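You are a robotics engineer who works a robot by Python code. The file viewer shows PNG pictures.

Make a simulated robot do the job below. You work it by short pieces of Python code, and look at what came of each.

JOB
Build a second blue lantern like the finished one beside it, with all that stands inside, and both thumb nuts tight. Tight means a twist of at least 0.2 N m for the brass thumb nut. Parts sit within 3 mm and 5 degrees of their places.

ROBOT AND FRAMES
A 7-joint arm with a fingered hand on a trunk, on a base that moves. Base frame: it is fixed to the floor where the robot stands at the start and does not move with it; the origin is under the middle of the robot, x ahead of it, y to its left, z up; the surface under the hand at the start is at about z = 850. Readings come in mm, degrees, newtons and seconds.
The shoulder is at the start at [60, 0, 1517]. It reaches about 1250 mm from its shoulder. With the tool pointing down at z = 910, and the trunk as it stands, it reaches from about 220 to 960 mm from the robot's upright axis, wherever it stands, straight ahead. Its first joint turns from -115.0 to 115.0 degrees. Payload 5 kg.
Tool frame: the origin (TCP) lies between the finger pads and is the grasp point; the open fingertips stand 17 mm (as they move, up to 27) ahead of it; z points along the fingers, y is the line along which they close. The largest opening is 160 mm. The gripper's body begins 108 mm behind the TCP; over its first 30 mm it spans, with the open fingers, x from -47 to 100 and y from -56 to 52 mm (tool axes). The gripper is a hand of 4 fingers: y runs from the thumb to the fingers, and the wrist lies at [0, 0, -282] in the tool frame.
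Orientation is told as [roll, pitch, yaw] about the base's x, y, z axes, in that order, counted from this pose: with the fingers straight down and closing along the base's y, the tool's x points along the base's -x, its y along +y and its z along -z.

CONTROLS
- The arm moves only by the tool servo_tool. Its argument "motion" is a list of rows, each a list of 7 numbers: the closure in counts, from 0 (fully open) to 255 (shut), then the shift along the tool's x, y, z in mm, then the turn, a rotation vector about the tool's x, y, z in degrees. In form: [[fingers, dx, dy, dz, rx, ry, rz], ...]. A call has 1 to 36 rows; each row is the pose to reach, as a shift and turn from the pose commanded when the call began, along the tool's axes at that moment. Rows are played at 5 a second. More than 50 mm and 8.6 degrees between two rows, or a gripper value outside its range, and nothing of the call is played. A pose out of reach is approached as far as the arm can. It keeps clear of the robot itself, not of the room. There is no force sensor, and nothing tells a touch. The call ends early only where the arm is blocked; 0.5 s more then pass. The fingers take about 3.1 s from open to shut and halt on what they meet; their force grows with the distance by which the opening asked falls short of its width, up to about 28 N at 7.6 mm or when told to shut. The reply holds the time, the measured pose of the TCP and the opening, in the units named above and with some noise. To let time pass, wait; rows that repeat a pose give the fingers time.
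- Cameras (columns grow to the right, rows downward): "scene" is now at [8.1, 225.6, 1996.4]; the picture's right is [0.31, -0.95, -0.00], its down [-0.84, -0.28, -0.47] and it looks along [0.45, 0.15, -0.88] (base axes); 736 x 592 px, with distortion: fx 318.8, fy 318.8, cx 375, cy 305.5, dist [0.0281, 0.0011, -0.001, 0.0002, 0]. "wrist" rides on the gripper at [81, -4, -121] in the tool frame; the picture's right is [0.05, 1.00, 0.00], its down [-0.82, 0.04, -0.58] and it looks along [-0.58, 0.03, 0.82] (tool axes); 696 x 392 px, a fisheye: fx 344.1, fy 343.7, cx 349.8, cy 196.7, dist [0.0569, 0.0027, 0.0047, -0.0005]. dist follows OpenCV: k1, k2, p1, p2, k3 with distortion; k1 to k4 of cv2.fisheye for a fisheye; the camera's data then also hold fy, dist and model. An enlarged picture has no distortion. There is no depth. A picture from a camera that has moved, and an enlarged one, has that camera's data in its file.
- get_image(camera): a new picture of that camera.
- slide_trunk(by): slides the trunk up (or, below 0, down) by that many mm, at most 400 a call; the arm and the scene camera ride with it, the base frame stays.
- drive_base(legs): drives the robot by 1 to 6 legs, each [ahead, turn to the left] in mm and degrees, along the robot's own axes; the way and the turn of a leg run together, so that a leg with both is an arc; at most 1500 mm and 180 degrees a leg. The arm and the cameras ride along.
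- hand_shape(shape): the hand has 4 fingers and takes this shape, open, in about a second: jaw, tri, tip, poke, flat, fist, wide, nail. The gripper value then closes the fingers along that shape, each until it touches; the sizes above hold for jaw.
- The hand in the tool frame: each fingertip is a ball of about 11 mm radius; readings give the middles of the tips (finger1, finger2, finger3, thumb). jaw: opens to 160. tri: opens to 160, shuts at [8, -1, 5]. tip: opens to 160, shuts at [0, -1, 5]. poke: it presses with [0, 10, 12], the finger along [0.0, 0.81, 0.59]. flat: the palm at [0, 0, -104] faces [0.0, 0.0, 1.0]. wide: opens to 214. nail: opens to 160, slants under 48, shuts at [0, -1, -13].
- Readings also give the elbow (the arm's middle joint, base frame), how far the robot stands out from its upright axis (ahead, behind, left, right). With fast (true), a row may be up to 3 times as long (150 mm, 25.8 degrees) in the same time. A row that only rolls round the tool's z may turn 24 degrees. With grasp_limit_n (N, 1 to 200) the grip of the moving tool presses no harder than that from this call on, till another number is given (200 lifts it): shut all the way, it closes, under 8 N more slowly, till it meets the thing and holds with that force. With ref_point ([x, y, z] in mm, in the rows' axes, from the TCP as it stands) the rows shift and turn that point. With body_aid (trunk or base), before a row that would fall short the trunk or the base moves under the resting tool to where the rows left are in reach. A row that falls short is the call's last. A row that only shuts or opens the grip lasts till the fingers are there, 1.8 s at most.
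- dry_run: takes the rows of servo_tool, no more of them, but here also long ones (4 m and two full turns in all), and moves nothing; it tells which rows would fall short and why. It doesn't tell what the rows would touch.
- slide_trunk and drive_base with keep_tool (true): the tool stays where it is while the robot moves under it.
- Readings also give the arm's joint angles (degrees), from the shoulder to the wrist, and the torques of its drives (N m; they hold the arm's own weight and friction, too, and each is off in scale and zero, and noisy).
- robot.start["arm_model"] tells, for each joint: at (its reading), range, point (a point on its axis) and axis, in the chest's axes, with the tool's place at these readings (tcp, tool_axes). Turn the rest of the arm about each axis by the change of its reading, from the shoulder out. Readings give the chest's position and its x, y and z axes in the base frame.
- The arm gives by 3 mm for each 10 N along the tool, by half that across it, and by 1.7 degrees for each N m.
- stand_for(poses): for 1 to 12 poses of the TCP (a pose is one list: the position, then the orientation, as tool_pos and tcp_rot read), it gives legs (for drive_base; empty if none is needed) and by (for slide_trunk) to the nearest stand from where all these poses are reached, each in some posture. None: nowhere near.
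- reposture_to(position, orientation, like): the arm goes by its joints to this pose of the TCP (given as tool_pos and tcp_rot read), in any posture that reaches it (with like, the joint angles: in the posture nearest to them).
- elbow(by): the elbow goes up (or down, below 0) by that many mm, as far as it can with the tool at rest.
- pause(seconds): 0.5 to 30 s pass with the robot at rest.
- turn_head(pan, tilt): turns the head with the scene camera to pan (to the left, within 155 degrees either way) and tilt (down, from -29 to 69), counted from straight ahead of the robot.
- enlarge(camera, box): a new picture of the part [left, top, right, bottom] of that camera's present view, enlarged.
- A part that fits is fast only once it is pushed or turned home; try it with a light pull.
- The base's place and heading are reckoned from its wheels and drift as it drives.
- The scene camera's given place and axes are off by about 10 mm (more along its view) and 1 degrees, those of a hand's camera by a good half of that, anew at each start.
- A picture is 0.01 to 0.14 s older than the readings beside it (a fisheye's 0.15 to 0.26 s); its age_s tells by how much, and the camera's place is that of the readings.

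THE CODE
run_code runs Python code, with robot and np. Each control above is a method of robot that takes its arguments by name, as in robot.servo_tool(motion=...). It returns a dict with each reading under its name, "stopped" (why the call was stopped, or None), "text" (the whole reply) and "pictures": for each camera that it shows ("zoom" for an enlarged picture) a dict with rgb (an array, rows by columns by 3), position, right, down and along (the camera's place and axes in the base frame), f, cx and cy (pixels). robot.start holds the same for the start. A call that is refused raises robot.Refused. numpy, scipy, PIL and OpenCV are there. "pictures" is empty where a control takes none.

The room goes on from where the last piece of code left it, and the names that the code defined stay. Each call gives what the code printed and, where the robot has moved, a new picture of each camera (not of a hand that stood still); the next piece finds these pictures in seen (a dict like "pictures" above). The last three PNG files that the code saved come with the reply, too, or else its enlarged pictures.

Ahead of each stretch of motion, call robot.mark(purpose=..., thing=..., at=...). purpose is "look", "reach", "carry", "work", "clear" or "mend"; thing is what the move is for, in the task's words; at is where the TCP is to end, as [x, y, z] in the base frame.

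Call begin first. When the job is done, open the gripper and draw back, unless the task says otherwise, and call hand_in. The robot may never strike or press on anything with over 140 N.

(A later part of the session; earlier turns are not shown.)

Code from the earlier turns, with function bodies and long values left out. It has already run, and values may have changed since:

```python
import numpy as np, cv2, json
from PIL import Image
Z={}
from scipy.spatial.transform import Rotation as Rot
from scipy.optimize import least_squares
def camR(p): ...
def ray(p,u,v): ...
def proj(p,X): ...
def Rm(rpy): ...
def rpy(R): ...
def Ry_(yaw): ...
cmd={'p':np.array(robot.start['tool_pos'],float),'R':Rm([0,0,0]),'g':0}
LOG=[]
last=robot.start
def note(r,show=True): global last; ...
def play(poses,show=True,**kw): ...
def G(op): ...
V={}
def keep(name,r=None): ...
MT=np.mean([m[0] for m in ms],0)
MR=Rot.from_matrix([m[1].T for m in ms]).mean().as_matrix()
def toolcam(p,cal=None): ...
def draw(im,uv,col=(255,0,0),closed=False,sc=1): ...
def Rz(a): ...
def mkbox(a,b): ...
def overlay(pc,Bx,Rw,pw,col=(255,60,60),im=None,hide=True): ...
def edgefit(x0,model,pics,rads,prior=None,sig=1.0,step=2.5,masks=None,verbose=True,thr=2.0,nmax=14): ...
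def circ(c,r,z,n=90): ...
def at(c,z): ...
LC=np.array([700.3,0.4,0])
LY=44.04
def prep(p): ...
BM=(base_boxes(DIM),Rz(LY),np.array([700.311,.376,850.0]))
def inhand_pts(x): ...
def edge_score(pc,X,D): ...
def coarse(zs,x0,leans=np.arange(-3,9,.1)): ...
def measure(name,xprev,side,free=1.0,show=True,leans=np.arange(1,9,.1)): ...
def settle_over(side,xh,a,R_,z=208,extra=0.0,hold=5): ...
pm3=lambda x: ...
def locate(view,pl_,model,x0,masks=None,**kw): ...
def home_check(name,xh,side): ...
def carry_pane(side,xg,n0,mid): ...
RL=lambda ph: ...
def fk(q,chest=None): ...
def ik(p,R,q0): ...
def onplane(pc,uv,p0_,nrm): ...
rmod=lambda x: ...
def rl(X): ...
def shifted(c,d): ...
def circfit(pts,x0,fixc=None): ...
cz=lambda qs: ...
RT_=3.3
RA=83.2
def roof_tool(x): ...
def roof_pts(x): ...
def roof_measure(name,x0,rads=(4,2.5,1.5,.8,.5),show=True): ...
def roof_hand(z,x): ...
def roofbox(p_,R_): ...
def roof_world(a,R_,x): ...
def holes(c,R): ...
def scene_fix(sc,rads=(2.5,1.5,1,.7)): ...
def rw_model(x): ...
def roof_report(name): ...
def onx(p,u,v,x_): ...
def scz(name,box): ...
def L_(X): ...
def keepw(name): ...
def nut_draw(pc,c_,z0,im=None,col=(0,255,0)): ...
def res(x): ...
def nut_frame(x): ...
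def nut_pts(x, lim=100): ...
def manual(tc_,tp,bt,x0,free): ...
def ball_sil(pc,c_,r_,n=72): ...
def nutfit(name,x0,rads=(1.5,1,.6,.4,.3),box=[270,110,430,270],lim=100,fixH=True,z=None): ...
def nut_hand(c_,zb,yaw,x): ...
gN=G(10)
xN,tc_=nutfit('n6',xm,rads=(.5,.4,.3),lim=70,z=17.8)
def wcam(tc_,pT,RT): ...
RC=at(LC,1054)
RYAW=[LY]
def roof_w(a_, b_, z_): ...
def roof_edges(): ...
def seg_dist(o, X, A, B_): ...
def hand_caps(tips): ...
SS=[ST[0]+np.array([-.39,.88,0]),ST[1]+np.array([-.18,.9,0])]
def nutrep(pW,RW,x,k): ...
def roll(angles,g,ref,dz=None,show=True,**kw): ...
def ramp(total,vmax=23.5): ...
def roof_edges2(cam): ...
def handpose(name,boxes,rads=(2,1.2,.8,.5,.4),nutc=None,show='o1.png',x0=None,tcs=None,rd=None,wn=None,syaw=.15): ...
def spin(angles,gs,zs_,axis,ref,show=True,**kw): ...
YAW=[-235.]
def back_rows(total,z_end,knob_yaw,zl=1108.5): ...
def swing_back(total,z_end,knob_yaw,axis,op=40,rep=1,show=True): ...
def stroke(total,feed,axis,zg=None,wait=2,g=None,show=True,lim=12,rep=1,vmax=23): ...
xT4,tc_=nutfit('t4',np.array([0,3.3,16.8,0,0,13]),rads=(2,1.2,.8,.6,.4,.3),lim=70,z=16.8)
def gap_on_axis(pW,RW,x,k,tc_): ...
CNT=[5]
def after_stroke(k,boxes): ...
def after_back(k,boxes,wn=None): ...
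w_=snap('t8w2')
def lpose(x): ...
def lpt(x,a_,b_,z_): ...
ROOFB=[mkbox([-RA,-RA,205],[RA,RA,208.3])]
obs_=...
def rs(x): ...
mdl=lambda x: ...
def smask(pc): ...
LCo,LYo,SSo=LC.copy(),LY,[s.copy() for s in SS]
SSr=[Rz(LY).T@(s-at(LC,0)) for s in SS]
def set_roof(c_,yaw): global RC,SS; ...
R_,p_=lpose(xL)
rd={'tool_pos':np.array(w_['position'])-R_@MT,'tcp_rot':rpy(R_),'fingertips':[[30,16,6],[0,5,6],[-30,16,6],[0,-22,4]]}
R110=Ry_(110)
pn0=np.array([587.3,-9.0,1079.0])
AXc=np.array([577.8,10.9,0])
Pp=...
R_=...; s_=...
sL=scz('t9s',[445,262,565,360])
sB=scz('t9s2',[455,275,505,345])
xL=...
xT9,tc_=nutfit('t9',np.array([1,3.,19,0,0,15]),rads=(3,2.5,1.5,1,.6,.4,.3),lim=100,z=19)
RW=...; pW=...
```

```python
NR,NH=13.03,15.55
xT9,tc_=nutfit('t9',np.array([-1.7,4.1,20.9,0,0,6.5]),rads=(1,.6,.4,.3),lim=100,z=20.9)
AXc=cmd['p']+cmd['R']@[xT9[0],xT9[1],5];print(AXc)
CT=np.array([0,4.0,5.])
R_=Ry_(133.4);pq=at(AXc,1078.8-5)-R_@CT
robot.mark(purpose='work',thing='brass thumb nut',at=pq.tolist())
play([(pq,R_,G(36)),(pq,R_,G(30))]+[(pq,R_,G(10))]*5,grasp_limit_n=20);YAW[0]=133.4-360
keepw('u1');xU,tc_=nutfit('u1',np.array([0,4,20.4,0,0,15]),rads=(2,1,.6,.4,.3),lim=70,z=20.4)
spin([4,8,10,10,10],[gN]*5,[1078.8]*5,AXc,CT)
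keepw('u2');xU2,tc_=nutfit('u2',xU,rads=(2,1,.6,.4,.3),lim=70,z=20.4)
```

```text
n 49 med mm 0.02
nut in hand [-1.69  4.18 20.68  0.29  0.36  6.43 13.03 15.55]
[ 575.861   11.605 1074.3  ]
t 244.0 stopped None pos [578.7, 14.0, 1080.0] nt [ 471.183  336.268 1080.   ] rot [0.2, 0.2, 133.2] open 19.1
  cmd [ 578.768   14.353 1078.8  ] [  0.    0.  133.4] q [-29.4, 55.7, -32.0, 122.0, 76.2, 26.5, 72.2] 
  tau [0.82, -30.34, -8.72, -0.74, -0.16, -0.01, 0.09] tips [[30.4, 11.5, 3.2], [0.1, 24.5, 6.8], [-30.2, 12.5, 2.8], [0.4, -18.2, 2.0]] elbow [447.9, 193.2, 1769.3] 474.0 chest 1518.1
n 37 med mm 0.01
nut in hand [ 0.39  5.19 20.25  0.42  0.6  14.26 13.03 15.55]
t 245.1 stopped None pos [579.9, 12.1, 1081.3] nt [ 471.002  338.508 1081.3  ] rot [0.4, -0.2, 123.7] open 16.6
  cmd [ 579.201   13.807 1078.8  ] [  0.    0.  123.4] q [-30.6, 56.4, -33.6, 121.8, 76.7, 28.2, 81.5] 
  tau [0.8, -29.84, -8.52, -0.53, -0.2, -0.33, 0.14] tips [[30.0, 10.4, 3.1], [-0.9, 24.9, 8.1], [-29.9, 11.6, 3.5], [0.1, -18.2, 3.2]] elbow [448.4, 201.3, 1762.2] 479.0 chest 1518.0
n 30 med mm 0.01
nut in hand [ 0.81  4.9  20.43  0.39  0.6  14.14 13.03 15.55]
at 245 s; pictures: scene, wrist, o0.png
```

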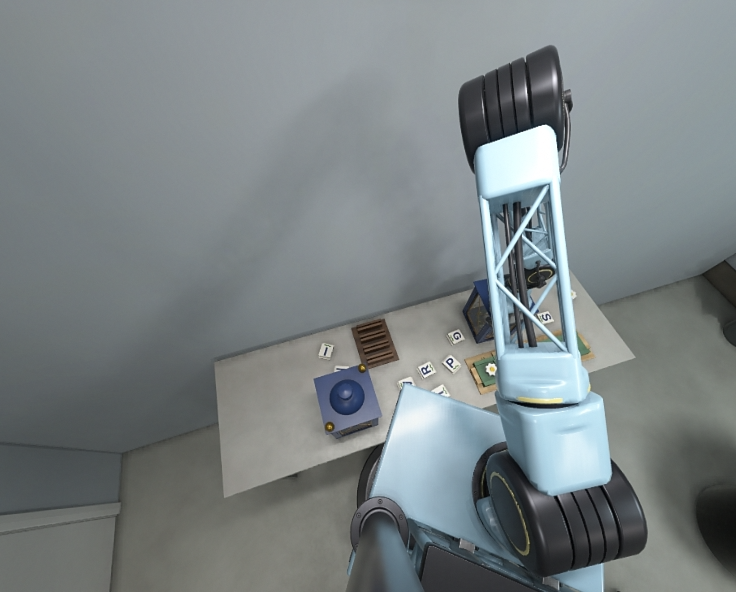

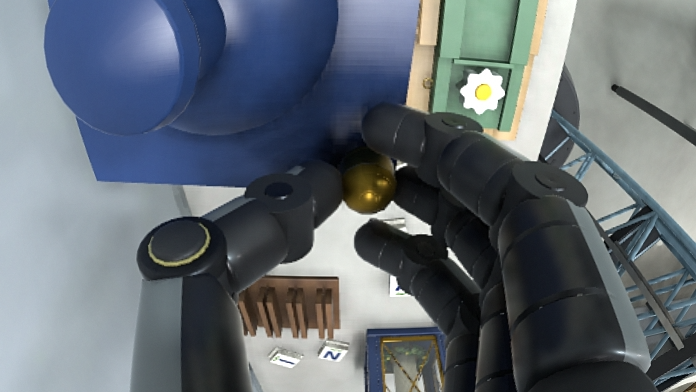

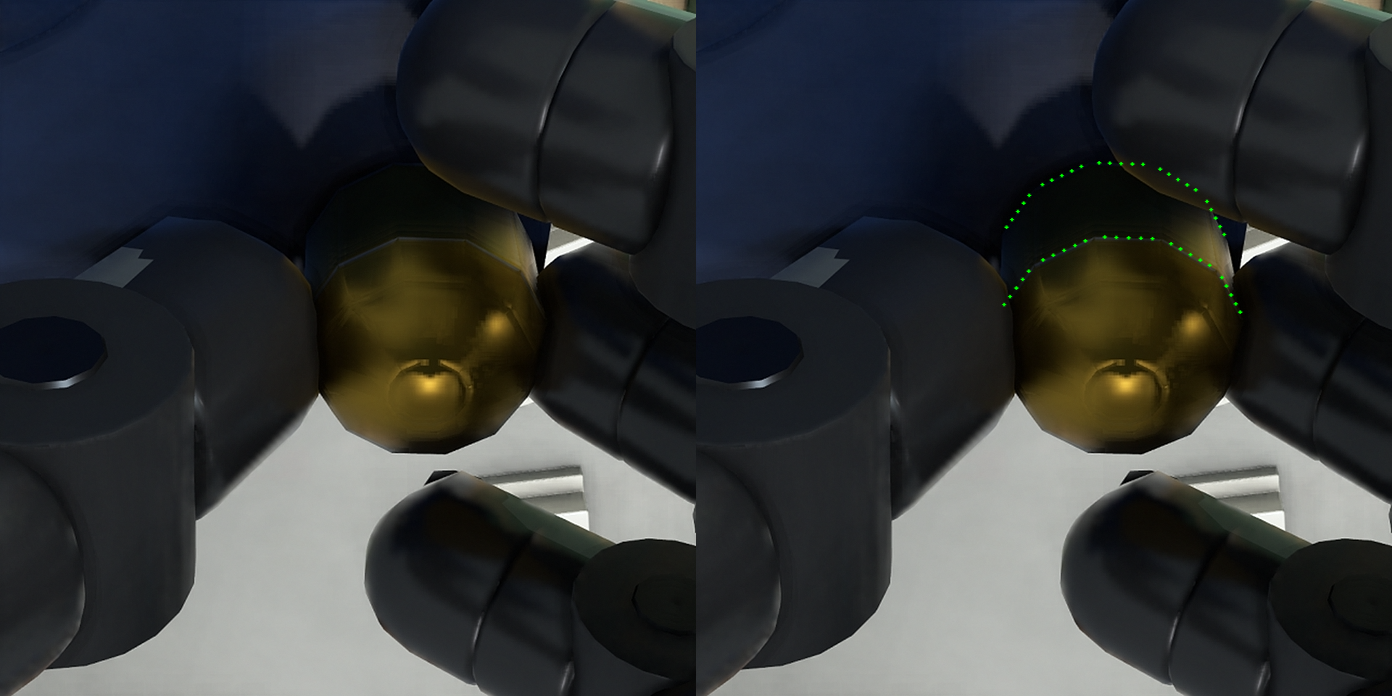

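```python
def quickfit(x0,lim=70,z=None,rads=(1.5,1,.6,.4,.3)):
    CNT[0]+=1;nm='t%d'%CNT[0];keep(nm)
    return nutfit(nm,x0,rads=rads,lim=lim,z=x0[2] if z is None else z)[0]
def feel(total,step,axis,x0,lag=2.0,dz=0.):
    """turn clockwise in steps; stop when the nut lags in the fingers"""
    x=x0;ph0=x0[5];n=int(np.ceil(total/step-1e-6));s_=total/n
    for i in range(n):
        z_=cmd['p'][2]-dz*s_/360
        an=[s_*.55,s_,s_] if s_>9 else [s_,s_]
        spin(an,[gN]*len(an),[z_]*len(an),axis,CT,show=False)
        print('yaw',round(YAW[0],1),'t',last['time'],'pos',last['tool_pos'],'cmd',cmd['p'].round(1),'tau',last['joint torques'][3:])
        x=quickfit(x)
        if abs(x[5]-ph0)>lag or abs(x[0]-x0[0])>1.5 or last['joint torques'][6]>.28: print('nut lags or shifts');return x,True
    return x,False
xU3,hit=feel(18,18,AXc,xU2)
if not hit:
    play([(cmd['p'],cmd['R'],G(38))],show=False)
    A=90+((15-xU3[5]+15)%30-15);an=[-a for a in ramp(A)];an+=[an[-1]]*2
    spin(an,[G(38)]*len(an),[1079.0]*len(an),AXc,CT)
    CNT[0]+=1;nm='t%d'%CNT[0];keepw(nm)
    xU4,tc_=nutfit(nm,np.array([0,4.,20.5,0,0,15]),rads=(2.5,1.5,1,.6,.4,.3),lim=100,z=20.5)
    pW,RW,wcs=handpose(nm,[[200,0,640,260],[280,60,460,240]],rads=(4,3,2,1.2,.8,.5,.4),nutc=[xU4[:3]],x0=np.array([0,-2.5,-.5,0,0,.2]),syaw=1);gap_on_axis(pW,RW,xU4,0,tc_)
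```

```text
yaw -254.6 t 246.1 pos [580.5, 12.4, 1079.0] cmd [ 579.7   12.7 1078.8] tau [-0.35, -0.25, -0.09, 0.17]
n 30 med mm 0.01
nut in hand [ 0.72  4.69 20.45  0.01  0.11 13.79 13.03 15.55]
t 249.3 stopped None pos [573.0, 14.6, 1079.4] nt [ 466.985  332.365 1079.4  ] rot [0.0, 0.2, -163.1] open 38.4
  cmd [ 574.718   15.438 1079.   ] [   0.      0.   -163.39] q [-20.0, 51.9, -20.9, 122.7, 67.1, 17.8, 13.7] 
  tau [-0.23, -32.65, -5.82, -3.41, 0.22, -0.14, 0.13] tips [[30.7, 29.4, 6.3], [0.5, 30.2, 6.5], [-29.9, 28.5, 5.4], [0.1, -32.1, 4.2]] elbow [458.3, 126.1, 1792.0] 442.0 chest 1518.3
n 37 med mm 0.02
nut in hand [-1.58  5.58 20.84  0.25  0.76 15.79 13.03 15.55]
n 235 med mm 0.01
hand against the roof: shift [ 2.31 -1.08 -1.3  -0.02 -0.05 -0.  ] TCP [ 575.31   13.52 1078.1 ] [   0.03    0.24 -163.1 ]
scale 0.9732 gap by axis 3.73 side miss [-0.17  0.35] gap by size -0.04
at 249 s; pictures: scene, wrist, o0.png, o1.png
```

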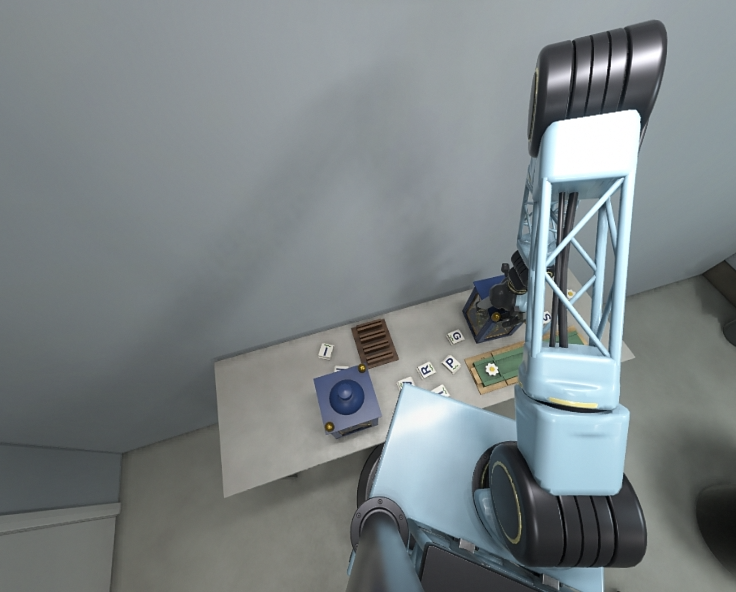

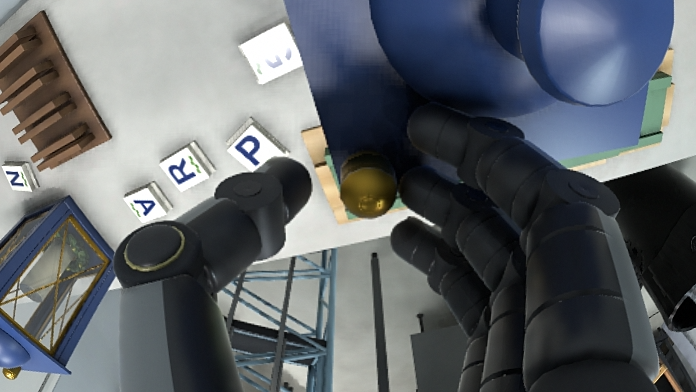

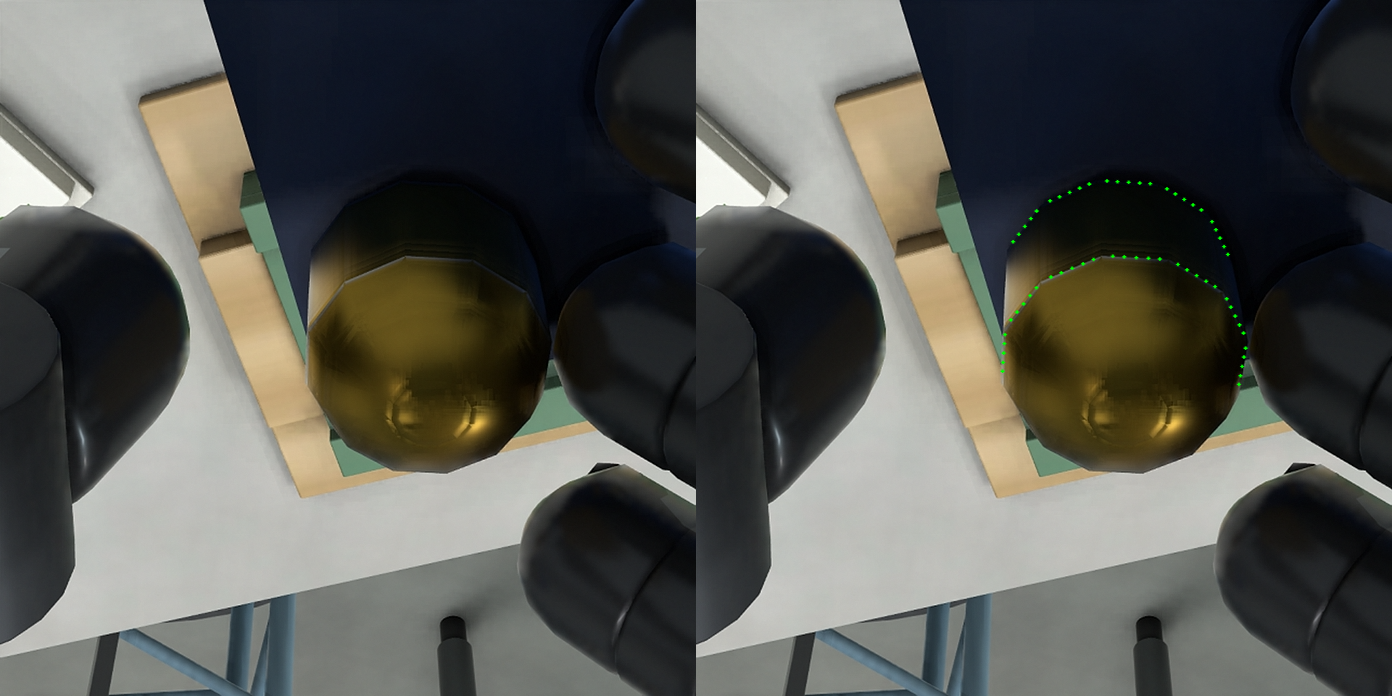

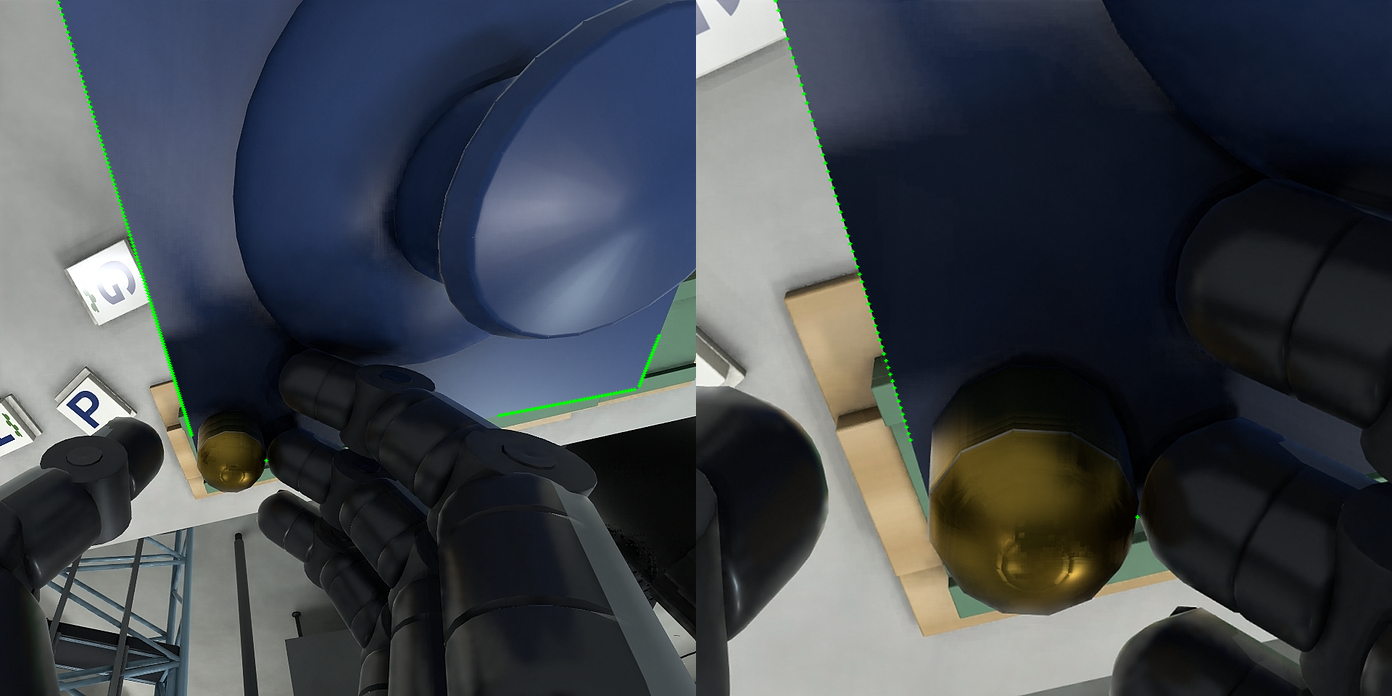

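```python
RCn,RYn=RC.copy(),RYAW[0]
def dome_obs():
    out=[]
    set_roof(LCo,LYo)
    a_,b_,w6=handpose('n6',None,rads=(.8,.5,.4),nutc=[xN[:3]],x0=np.array([-.76,.47,-1,-.16,.2,0]),tcs=[toolcam(prep(Z['n6r%d'%i])) for i in range(3)],rd=V['n6']['r'],show=None)
    for uv in((380,260),(300,292),(278,350),(440,274),(500,318),(528,370),(533,405),(520,447),(490,474),(450,486),(285,385)): o,d=ray(w6[0],*uv);out.append((o-RC,d))
    a_,b_,w4=handpose('t4',None,rads=(.8,.5,.4),nutc=[xT4[:3]],x0=np.array([-1.04,-.89,-1.09,0,0,.5]),tcs=[toolcam(prep(Z['t4r%d'%i])) for i in range(2)],rd=V['t4']['r'],show=None,syaw=1)
    for uv in((330,127),(240,165),(204,245),(440,162),(515,245),(541,340),(525,400),(480,440),(410,459),(216,295)): o,d=ray(w4[0],*uv);out.append((o-RC,d))
    set_roof(RCn,RYn);return out,w6[0],w4[0]
ob,c6,c4=dome_obs()
def rs(x):
    e=[]
    for o,d in ob:
        t_=np.linspace(60,260,2000);P_=o+t_[:,None]*d;P_=P_[P_[:,2]>=3.3]
        e.append((np.sqrt((np.hypot(P_[:,0],P_[:,1])/x[0])**2+((P_[:,2]-x[2])/x[1])**2).min()-1)*x[0])
    return np.array(e)
s_=least_squares(rs,[52,30,3.3],diff_step=1e-3);print(s_.x,s_.fun.round(1));DOME=s_.x
def dome_gap(P_,r_):
    q=np.array(P_)-RC;a_=np.linspace(0,np.pi/2,200);return np.hypot(np.hypot(q[0],q[1])-DOME[0]*np.cos(a_),q[2]-DOME[2]-DOME[1]*np.sin(a_)).min()-r_
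print('finger1 to dome',dome_gap(pW+RW@[30,29.6,6],11),'DIP',dome_gap(pW+RW@[30,46,-14],11.5))
print('knob top in tool',(RC+[0,0,73.4]-pW)@RW)
```

```text
n 428 med mm 0.04
hand against the roof: shift [-0.72  0.4  -0.75 -0.11  0.26  0.03] TCP [ 578.88  -11.2  1124.05] [ 4.45 -0.88 87.93]
n 219 med mm 0.01
hand against the roof: shift [-1.04 -0.9  -1.09  0.06 -0.01  0.52] TCP [ 589.56   -5.2  1078.21] [ -0.33  -0.15 110.22]
[51.962 33.813  1.571] [-0.2 -0.4 -0.1  0.2  0.3 -0.5 -0.2  0.8  1.1  0.8 -0.2  0.1 -0.4  0.3
  0.6  0.3 -0.2 -0.5 -1.4  0.6 -1.1]
finger1 to dome -0.021633629623591943 DIP 9.463495816655573
knob top in tool [ 84.525  51.538 -48.923]
at 249 s; pictures: none, as the robot has not moved
```

```python
AXs=cmd['p']+cmd['R']@[xU4[0]-0.3,xU4[1],5];print(AXs,AXc)
AXT=[(-163.,AXs.copy()),(-226.,AXc.copy())]
def axis_at(y_):
    (y0_,a0),(y1_,a1)=AXT;s_=np.clip((y_-y0_)/(y1_-y0_),0,1);return a0+(a1-a0)*s_
def turn_to(yaws,g,z_,show=False,**kw):
    """upright hand, rows at these yaws about the nut's axis"""
    c0=cmd['p']+cmd['R']@CT;rows=[];gs=g if hasattr(g,'__len__') else [g]*len(yaws);zs_=z_ if hasattr(z_,'__len__') else [z_]*len(yaws)
    for y_,g_,zz in zip(yaws,gs,zs_):
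        c_=at(axis_at(y_),zz-CT[2]);d=cmd['R'].T@(c_-c0);rows.append([float(round(g_,1))]+[float(round(v,3)) for v in d]+[0,0,float(round(YAW[0]-y_,3))])
    r=robot.servo_tool(motion=rows,ref_point=CT.tolist(),**kw)
    cmd['R']=cmd['R']@Rz(YAW[0]-yaws[-1]);cmd['p']=c_-cmd['R']@CT;cmd['g']=gs[-1];YAW[0]=yaws[-1]
    if r['stopped']: print('STOPPED',r['text']);cmd['p']=np.array(r['tool_pos'],float);cmd['R']=Rm(r['tcp_rot'])
    note(r,show);return r
def feel(total,step,x0,z_,lag=2.0):
    x=x0;ph0=x0[5];n=int(np.ceil(total/step-1e-6));s_=total/n
    for i in range(n):
        y_=YAW[0];turn_to([y_-s_*.5,y_-s_,y_-s_] if s_>8.5 else [y_-s_]*2,gN,z_)
        print('yaw',round(YAW[0],1),'t',last['time'],'pos',last['tool_pos'],'cmd',cmd['p'].round(1),'tau',last['joint torques'][3:])
        x=quickfit(x)
        if abs(x[5]-ph0)>lag or abs(x[0]-x0[0])>1.5 or last['joint torques'][6]>.28: print('nut lags or shifts');return x,True
    return x,False
y_=YAW[0];turn_to([y_]*6,[G(33)]+[gN]*5,1079.2,show=True,grasp_limit_n=20)
xU5=quickfit(np.array([0.3,4.5,20.7,0,0,15]))
xU6,hit=feel(91,23,xU5,1079.2)
```

```text
[ 574.514    9.55  1074.   ] [ 575.861   11.605 1074.3  ]
t 251.4 stopped None pos [573.3, 14.3, 1079.2] nt [ 467.045  332.785 1079.2  ] rot [0.2, 0.2, -163.3] open 19.3
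  cmd [ 573.379   13.396 1079.2  ] [   0.      0.   -163.39] q [-19.8, 51.8, -20.8, 122.9, 67.4, 17.4, 13.6] 
  tau [0.31, -32.98, -6.64, -3.39, 0.29, -0.46, 0.01] tips [[29.5, 11.1, 2.8], [0.6, 25.6, 6.5], [-29.3, 11.6, 2.9], [0.6, -18.0, 1.5]] elbow [455.7, 123.6, 1796.0] 439.0 chest 1518.3
n 37 med mm 0.01
nut in hand [ 0.64  4.93 20.5   0.47  0.78 15.43 13.03 15.55]
yaw -186.1 t 252.4 pos [575.4, 14.8, 1079.9] cmd [ 575.4   14.3 1079.2] tau [-4.05, 0.11, -1.55, 0.09]
n 32 med mm 0.01
nut in hand [ 0.8   5.13 20.84  0.45  0.63 14.78 13.03 15.55]
yaw -208.9 t 253.1 pos [576.9, 14.0, 1079.7] cmd [ 577.4   14.5 1079.2] tau [-2.84, 0.13, -0.67, 0.09]
n 32 med mm 0.01
nut in hand [ 0.87  5.05 20.77  0.64  0.44 14.33 13.03 15.55]
yaw -231.6 t 254.2 pos [578.9, 14.4, 1080.7] cmd [ 579.    14.1 1079.2] tau [-1.36, -0.04, 0.25, -0.02]
n 29 med mm 0.02
nut in hand [ 1.02  4.73 20.79  0.2   0.38 13.92 13.03 15.55]
yaw -254.4 t 255.1 pos [580.4, 13.0, 1081.3] cmd [ 579.7   12.7 1079.2] tau [-0.28, -0.15, 0.15, -0.03]
n 25 med mm 0.02
nut in hand [ 0.9   4.49 20.96  0.05  0.25 14.36 13.03 15.55]
at 255 s; pictures: scene, wrist, o0.png
```

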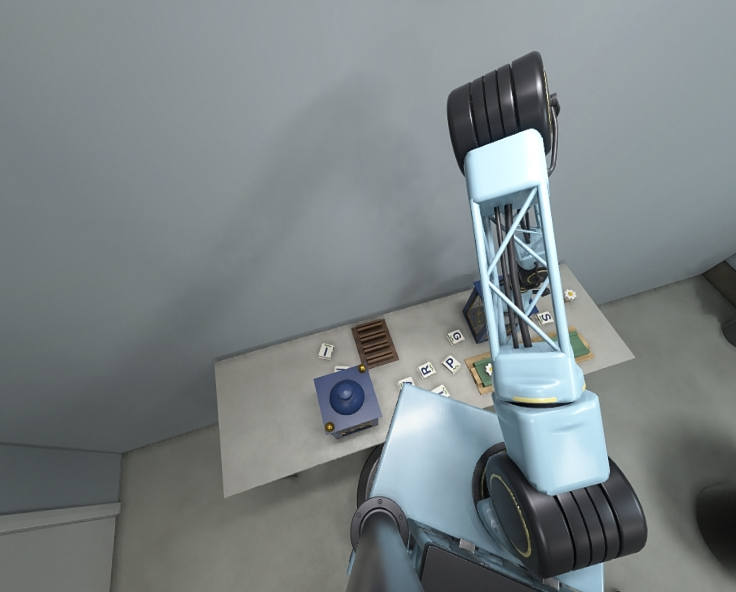

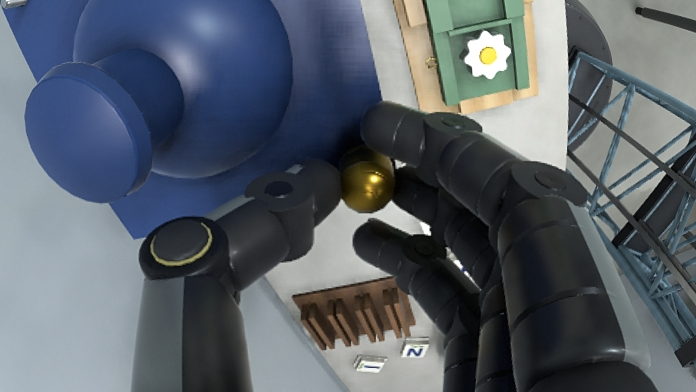

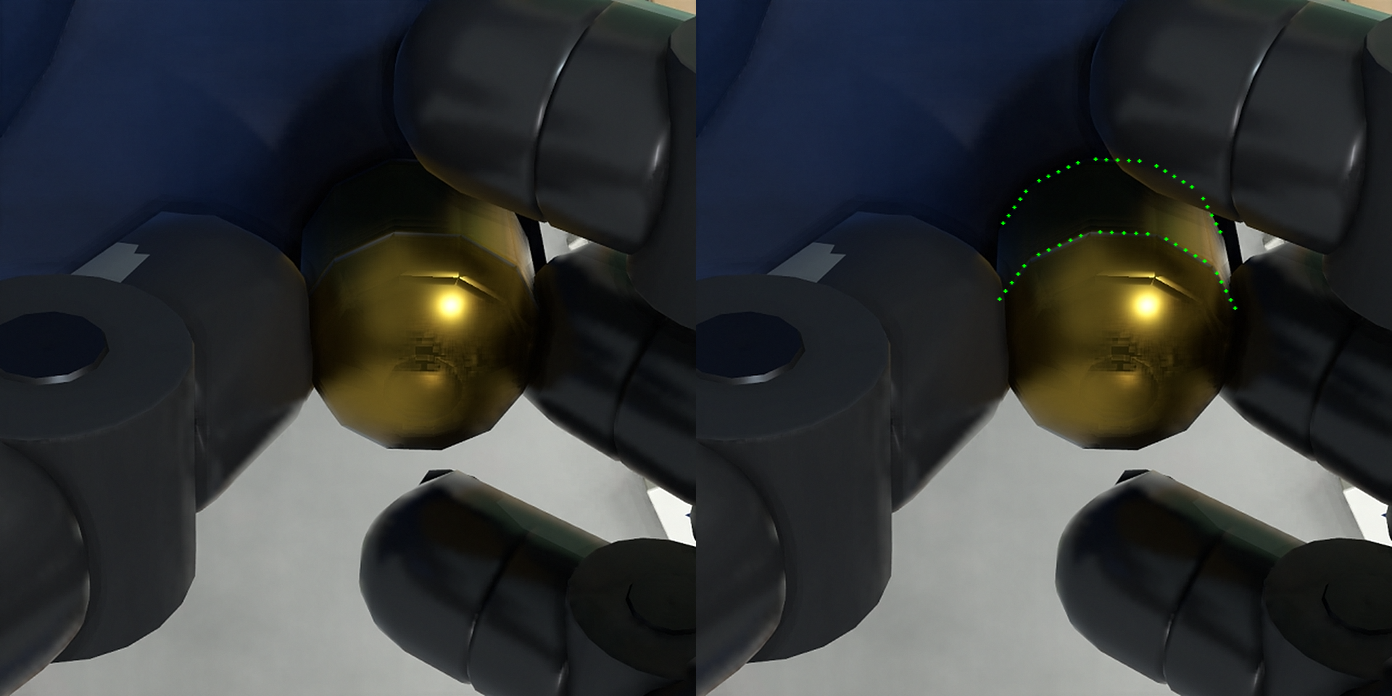

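```python
def cycle(x,z_,ystart,yend,step=23,op=38):
    play([(cmd['p'],cmd['R'],G(op))],show=False)
    y0_=YAW[0];A=ystart-y0_;A+=((15-x[5]-A+15)%30-15)
    ys=[y0_+a for a in ramp(A)];n=len(ys)
    turn_to(ys+[ys[-1]]*6,[G(op)]*n+[G(32)]+[gN]*5,[z_+.5,z_+1]+[z_+1.3]*(n-2)+[z_]*6,show=False,grasp_limit_n=20)
    print('gripped',round(YAW[0],1),last['time'],last['tool_pos'],last['fingertips'])
    x=quickfit(np.array([0.6,4.7,20.7,0,0,15]))
    if abs(x[0])>2.2 or abs(x[5]-15)>4: print('poor grip');return x,True
    return feel(YAW[0]-yend,step,x,z_)
for i in range(3):
    xU6,hit=cycle(xU6,1079.2,-164,-254)
    if hit: break
```

```text
Traceback (most recent call last):
  File "code152", line 11, in <module>
    xU6,hit=cycle(xU6,1079.2,-164,-254)
            ~~~~~^^^^^^^^^^^^^^^^^^^^^^
  File "code152", line 5, in cycle
    turn_to(ys+[ys[-1]]*6,[G(op)]*n+[G(32)]+[gN]*5,[z_+.5,z_+1]+[z_+1.3]*(n-2)+[z_]*6,show=False,grasp_limit_n=20)
    ~~~~~~~^^^^^^^^^^^^^^^^^^^^^^^^^^^^^^^^^^^^^^^^^^^^^^^^^^^^^^^^^^^^^^^^^^^^^^^^^^^^^^^^^^^^^^^^^^^^^^^^^^^^^^^
  File "code151", line 10, in turn_to
    r=robot.servo_tool(motion=rows,ref_point=CT.tolist(),**kw)
Refused: row 4 steps farther than a row can; nothing moved
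at 257 s; pictures: scene, wrist
```

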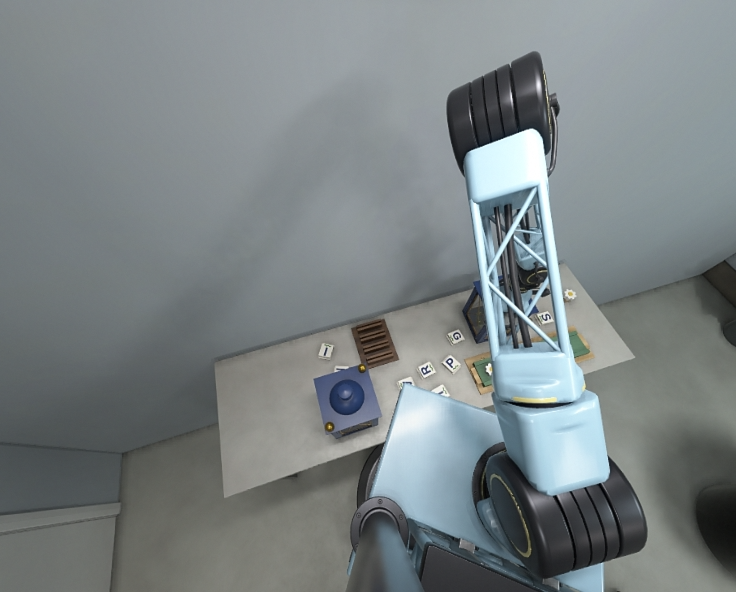

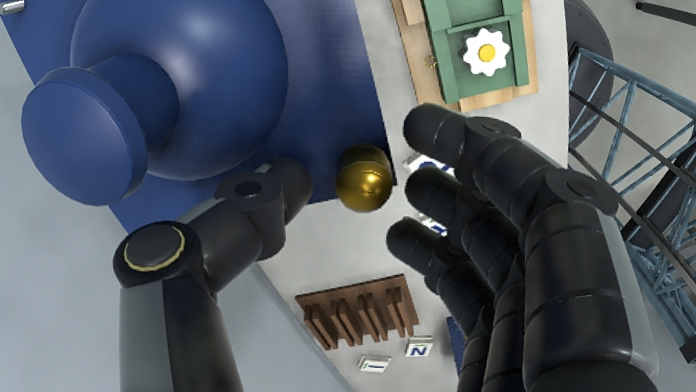

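```python
def cycle(x,z_,ystart,yend,step=23,op=38):
    if cmd['g']>G(op)+1: play([(cmd['p'],cmd['R'],G(op))],show=False)
    y0_=YAW[0];A=ystart-y0_;A+=((15-x[5]-A+15)%30-15)
    for vm in(19,16,13,8.4):
        ys=[y0_+a for a in ramp(A,vm)];n=len(ys)
        try:
            turn_to(ys+[ys[-1]]*6,[G(op)]*n+[G(32)]+[gN]*5,[z_+.5,z_+1]+[z_+1.3]*(n-2)+[z_]*6,show=False,grasp_limit_n=20);break
        except robot.Refused as e: print(vm,e)
    print('gripped',round(YAW[0],1),last['time'],last['tool_pos'],last['fingertips'])
    x=quickfit(np.array([0.6,4.7,20.7,0,0,15]))
    if abs(x[0])>2.2 or abs(x[5]-15)>4: print('poor grip');return x,True
    return feel(YAW[0]-yend,step,x,z_)
for i in range(3):
    xU6,hit=cycle(xU6,1079.2,-164,-254)
    if hit: break
```

```text
gripped -163.8 260.2 [571.9, 12.2, 1080.2] [[30.2, 8.4, 3.1], [0.0, 24.4, 6.4], [-29.8, 9.7, 3.6], [-0.2, -17.9, 3.0]]
n 29 med mm 0.01
nut in hand [ 1.72  5.31 21.03  0.02  0.83 14.78 13.03 15.55]
yaw -186.3 t 261.0 pos [573.2, 14.7, 1079.9] cmd [ 575.5   14.3 1079.2] tau [-2.96, 0.26, -0.94, 0.13]
n 27 med mm 0.01
nut in hand [ 1.62  5.43 21.31 -0.42  1.13 13.81 13.03 15.55]
yaw -208.9 t 262.1 pos [576.6, 14.1, 1080.3] cmd [ 577.4   14.5 1079.2] tau [-3.07, 0.24, -1.11, -0.05]
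n 18 med mm 0.01
nut in hand [ 1.    4.6  21.26  2.48 -0.41 14.9  13.03 15.55]
yaw -231.4 t 262.9 pos [578.6, 14.2, 1079.8] cmd [ 579.    14.1 1079.2] tau [-2.23, 0.21, -0.65, 0.09]
n 26 med mm 0.01
nut in hand [ 1.62  5.02 21.39  0.49  0.58 14.14 13.03 15.55]
yaw -254.0 t 264.0 pos [579.5, 12.4, 1081.7] cmd [ 579.7   12.7 1079.2] tau [-0.87, -0.12, -0.7, 0.02]
n 26 med mm 0.02
nut in hand [ 1.46  4.62 20.86 -0.16  0.04 13.62 13.03 15.55]
gripped -162.6 269.2 [572.7, 12.8, 1080.0] [[29.7, 9.3, 3.2], [0.3, 25.7, 6.9], [-29.8, 8.7, 4.0], [-0.6, -18.3, 3.7]]
n 28 med mm 0.01
nut in hand [ 0.5   4.71 20.78  0.68  0.61 15.57 13.03 15.55]
yaw -185.5 t 270.2 pos [575.6, 13.8, 1079.4] cmd [ 575.4   14.3 1079.2] tau [-3.18, 0.31, -0.56, 0.03]
n 26 med mm 0.02
nut in hand [-0.49  5.8  20.18 -0.83 -2.4  14.4  13.03 15.55]
yaw -208.3 t 270.9 pos [577.7, 14.5, 1079.8] cmd [ 577.4   14.5 1079.2] tau [-1.5, -0.06, -0.38, 0.12]
n 23 med mm 0.01
nut in hand [ 0.46  5.32 19.95  0.13 -0.47 14.31 13.03 15.55]
yaw -231.2 t 271.7 pos [578.6, 13.2, 1078.2] cmd [ 579.    14.1 1079.2] tau [-1.66, -0.21, -0.18, 0.09]
n 29 med mm 0.01
nut in hand [ 0.62  5.57 20.23  0.51  0.54 14.24 13.03 15.55]
yaw -254.0 t 272.6 pos [580.3, 12.1, 1079.4] cmd [ 579.7   12.7 1079.2] tau [-0.09, -0.41, -0.12, -0.01]
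n 24 med mm 0.02
nut in hand [ 0.79  5.13 19.71 -0.31 -0.54 13.64 13.03 15.55]
gripped -162.6 277.7 [572.3, 13.1, 1079.1] [[30.3, 10.0, 3.4], [0.0, 25.4, 7.0], [-29.8, 8.4, 3.4], [-0.4, -17.2, 3.0]]
n 29 med mm 0.01
nut in hand [ 0.31  5.82 20.87  0.33  0.54 16.16 13.03 15.55]
yaw -185.5 t 278.8 pos [574.5, 15.5, 1079.3] cmd [ 575.4   14.3 1079.2] tau [-2.93, 0.18, -0.96, 0.08]
n 23 med mm 0.01
nut in hand [ 0.32  5.8  20.93  0.18 -0.39 13.93 13.03 15.55]
nut lags or shifts
at 279 s; pictures: scene, wrist, o0.png
```

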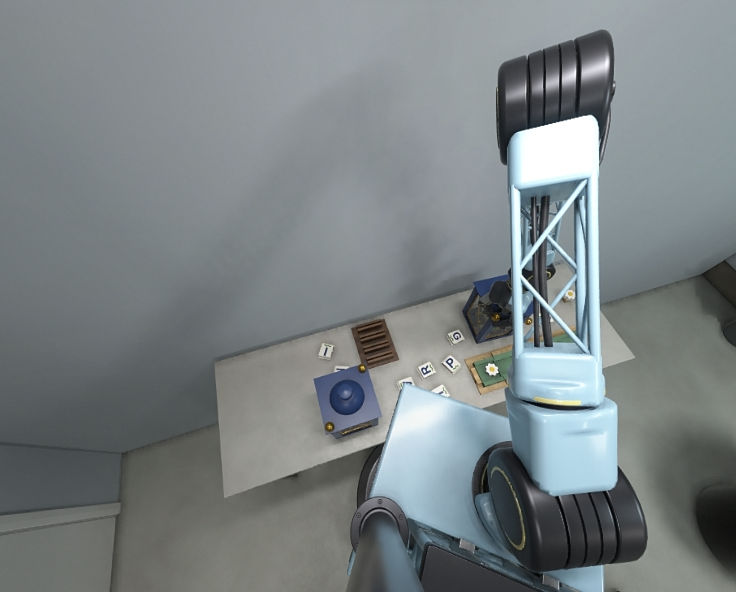

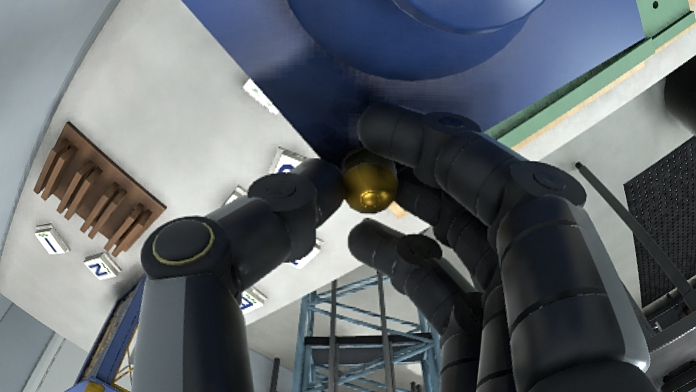

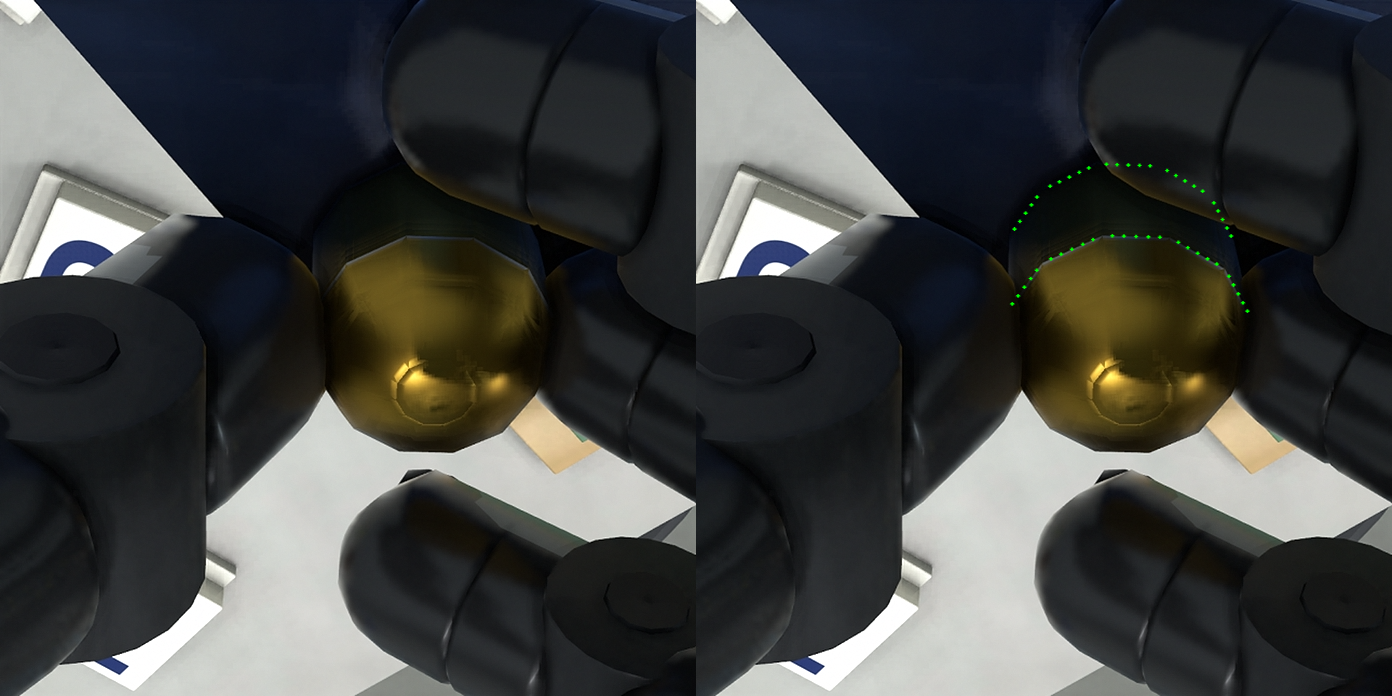

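```python
sL=scz('v1s',[478,297,518,337]);im=np.clip(255*(sL['rgb']/255.)**.7,0,255).astype('u1');im0=im.copy()
draw(im,proj(sL,np.array([roof_w(0,-RA,RT_),roof_w(-RA,-RA,RT_),roof_w(-RA,0,RT_)])),(0,255,0))
for h_ in(0,15.55): draw(im,proj(sL,circ(SS[0],12.8,1057.3+h_)),(0,255,255))
Image.fromarray(np.hstack([im0,im])).save('o0.png')
sF=scz('v1f',[312,405,352,445]);Image.fromarray(np.clip(255*(sF['rgb']/255.)**.7,0,255).astype('u1')).save('o1.png')
```

```text
at 279 s; pictures: o0.png, o1.png
```

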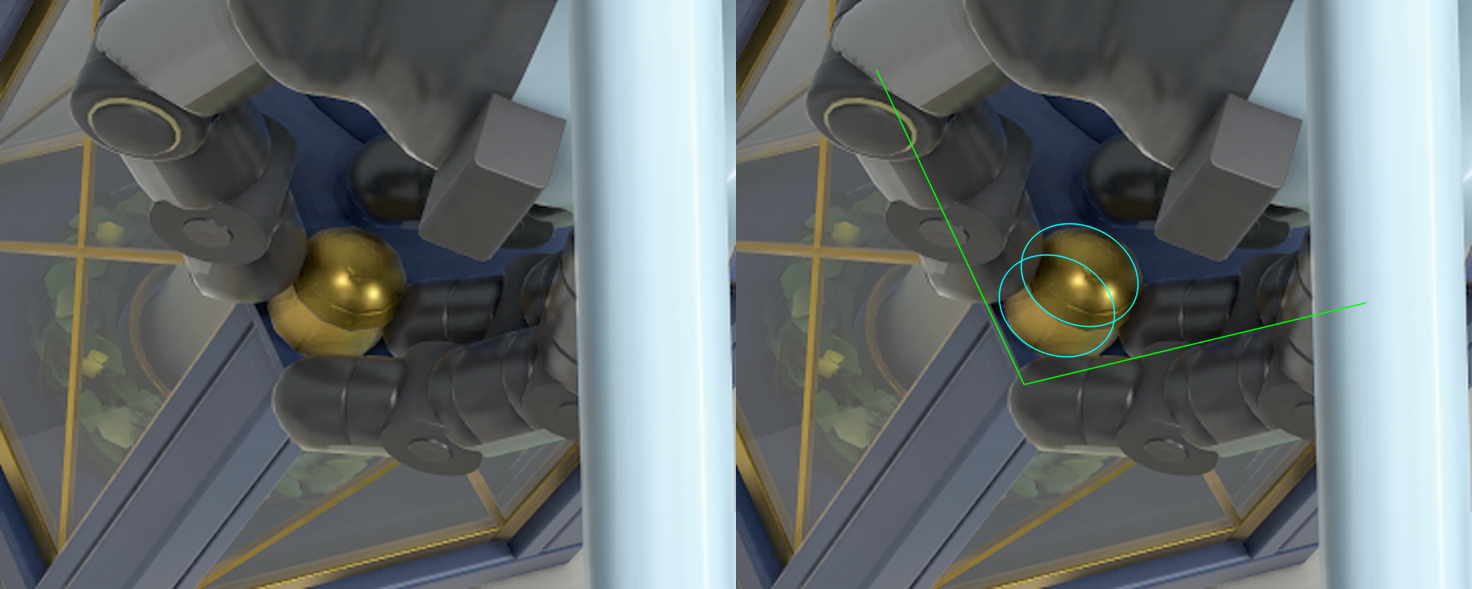

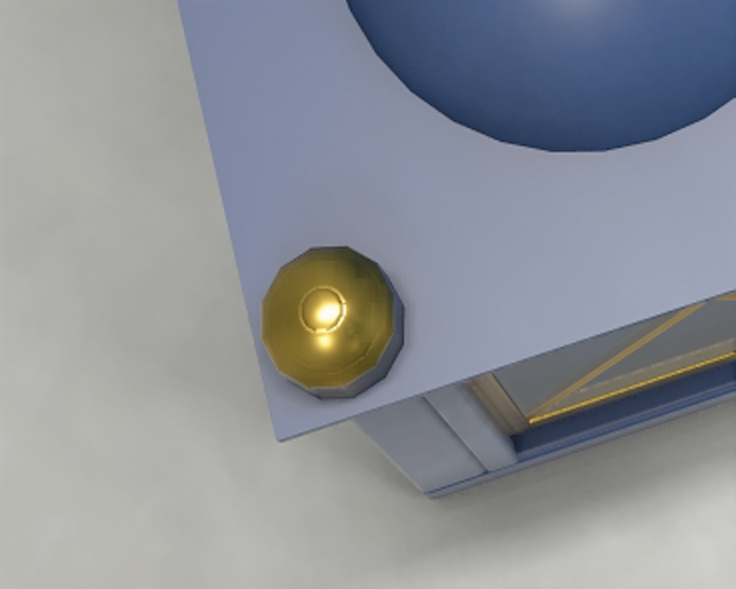

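```python
def feel(total,step,x0,z_,phmin=11.8):
    x=x0;n=int(np.ceil(total/step-1e-6));s_=total/n
    for i in range(n):
        y_=YAW[0];turn_to([y_-s_*.5,y_-s_,y_-s_] if s_>8.5 else [y_-s_]*2,gN,z_)
        print('yaw',round(YAW[0],1),'t',last['time'],'pos',last['tool_pos'],'cmd',cmd['p'].round(1),'tau',last['joint torques'][3:])
        x=quickfit(np.r_[x[:2],x0[2],0,0,x[5]])
        if not(phmin<x[5]<18) or abs(x[0]-x0[0])>1.7 or last['joint torques'][6]>.25: print('nut lags or shifts');return x,True
    return x,False
xU6,hit=feel(YAW[0]+254,23,xU6,1079.2)
for i in range(2):
    if hit: break
    xU6,hit=cycle(xU6,1079.0,-164,-254)
```

```text
yaw -208.3 t 279.6 pos [577.3, 14.8, 1080.2] cmd [ 577.4   14.5 1079.2] tau [-1.73, 0.12, -0.28, 0.11]
n 23 med mm 0.01
nut in hand [ 1.13  5.28 20.83  0.32  0.1  12.2  13.03 15.55]
yaw -231.2 t 280.4 pos [577.7, 14.7, 1079.4] cmd [ 579.    14.1 1079.2] tau [-2.57, 0.22, -1.22, 0.15]
n 23 med mm 0.01
nut in hand [ 2.15  5.2  21.09 -0.63 -0.31  2.38 13.03 15.55]
nut lags or shifts
at 280 s; pictures: scene, wrist, o0.png
```

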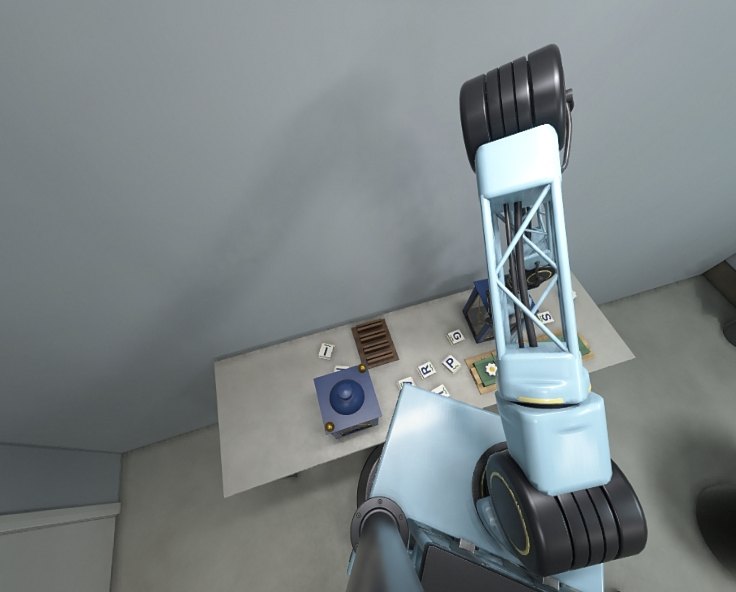

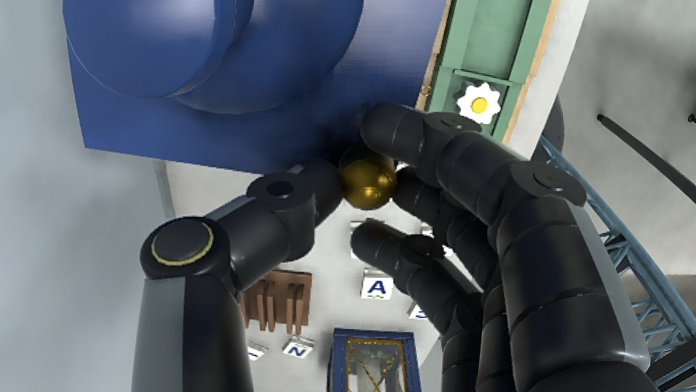

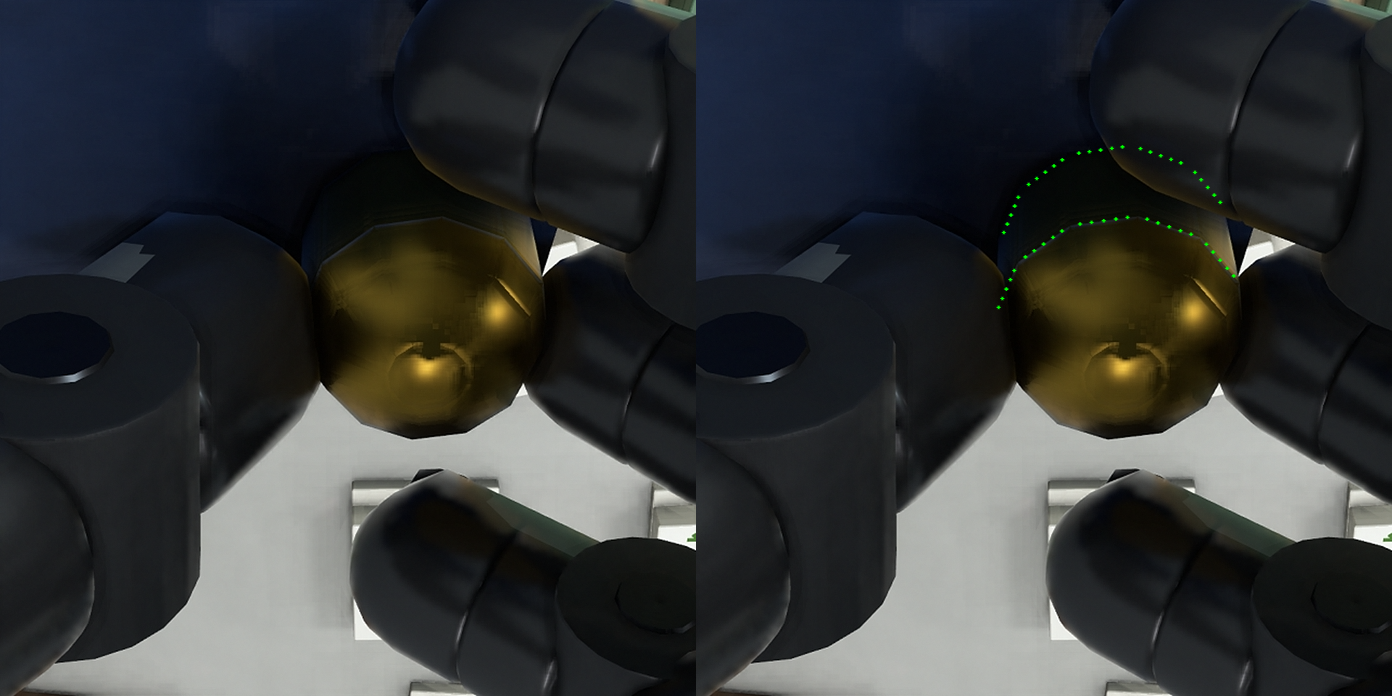

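```python
tq=[]
for i in range(3):
    note(robot.pause(seconds=0.5),False);tq.append(last['joint torques']);print(last['time'],last['tool_pos'],last['tcp_rot'],last['joint torques'],last['fingertips'],last['opening'])
print(np.mean(tq,0))
xV=quickfit(xU6)
free=[r['joint torques'][6] for r in LOG if r['opening']>30 and r['time']>100];print('open hand J7',np.mean(free),np.std(free),len(free))
free=[r['joint torques'][6] for r in LOG if r['opening']<25 and 244<r['time']<279];print('free running J7',np.mean(free),np.std(free),len(free))
```

```text
280.9 [577.7, 14.6, 1079.4] [0.1, 0.0, 128.9] [2.38, -31.72, -11.4, -2.53, 0.14, -1.52, 0.24] [[30.3, 9.9, 3.9], [0.3, 24.7, 6.6], [-30.1, 8.5, 2.8], [0.2, -17.9, 4.0]] 13.7
281.4 [577.7, 14.6, 1079.4] [0.1, 0.0, 128.9] [2.33, -31.45, -11.21, -2.72, 0.21, -1.55, 0.19] [[30.3, 9.9, 3.9], [0.3, 24.7, 6.6], [-30.1, 8.5, 2.8], [0.2, -17.9, 4.0]] 13.7
281.9 [577.7, 14.6, 1079.4] [0.1, 0.0, 128.9] [2.29, -31.19, -11.12, -2.12, 0.11, -1.51, 0.14] [[30.3, 9.9, 3.9], [0.3, 24.7, 6.6], [-30.1, 8.5, 2.8], [0.2, -17.9, 4.0]] 13.7
[  2.333 -31.453 -11.243  -2.457   0.153  -1.527   0.19 ]
n 16 med mm 0.01
nut in hand [ 2.71  5.31 21.07 -0.38  0.    0.28 13.03 15.55]
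open hand J7 0.04722222222222223 0.050859889845159205 18
free running J7 0.05894736842105264 0.06323679282473932 19
at 282 s; pictures: scene, wrist, o0.png
```

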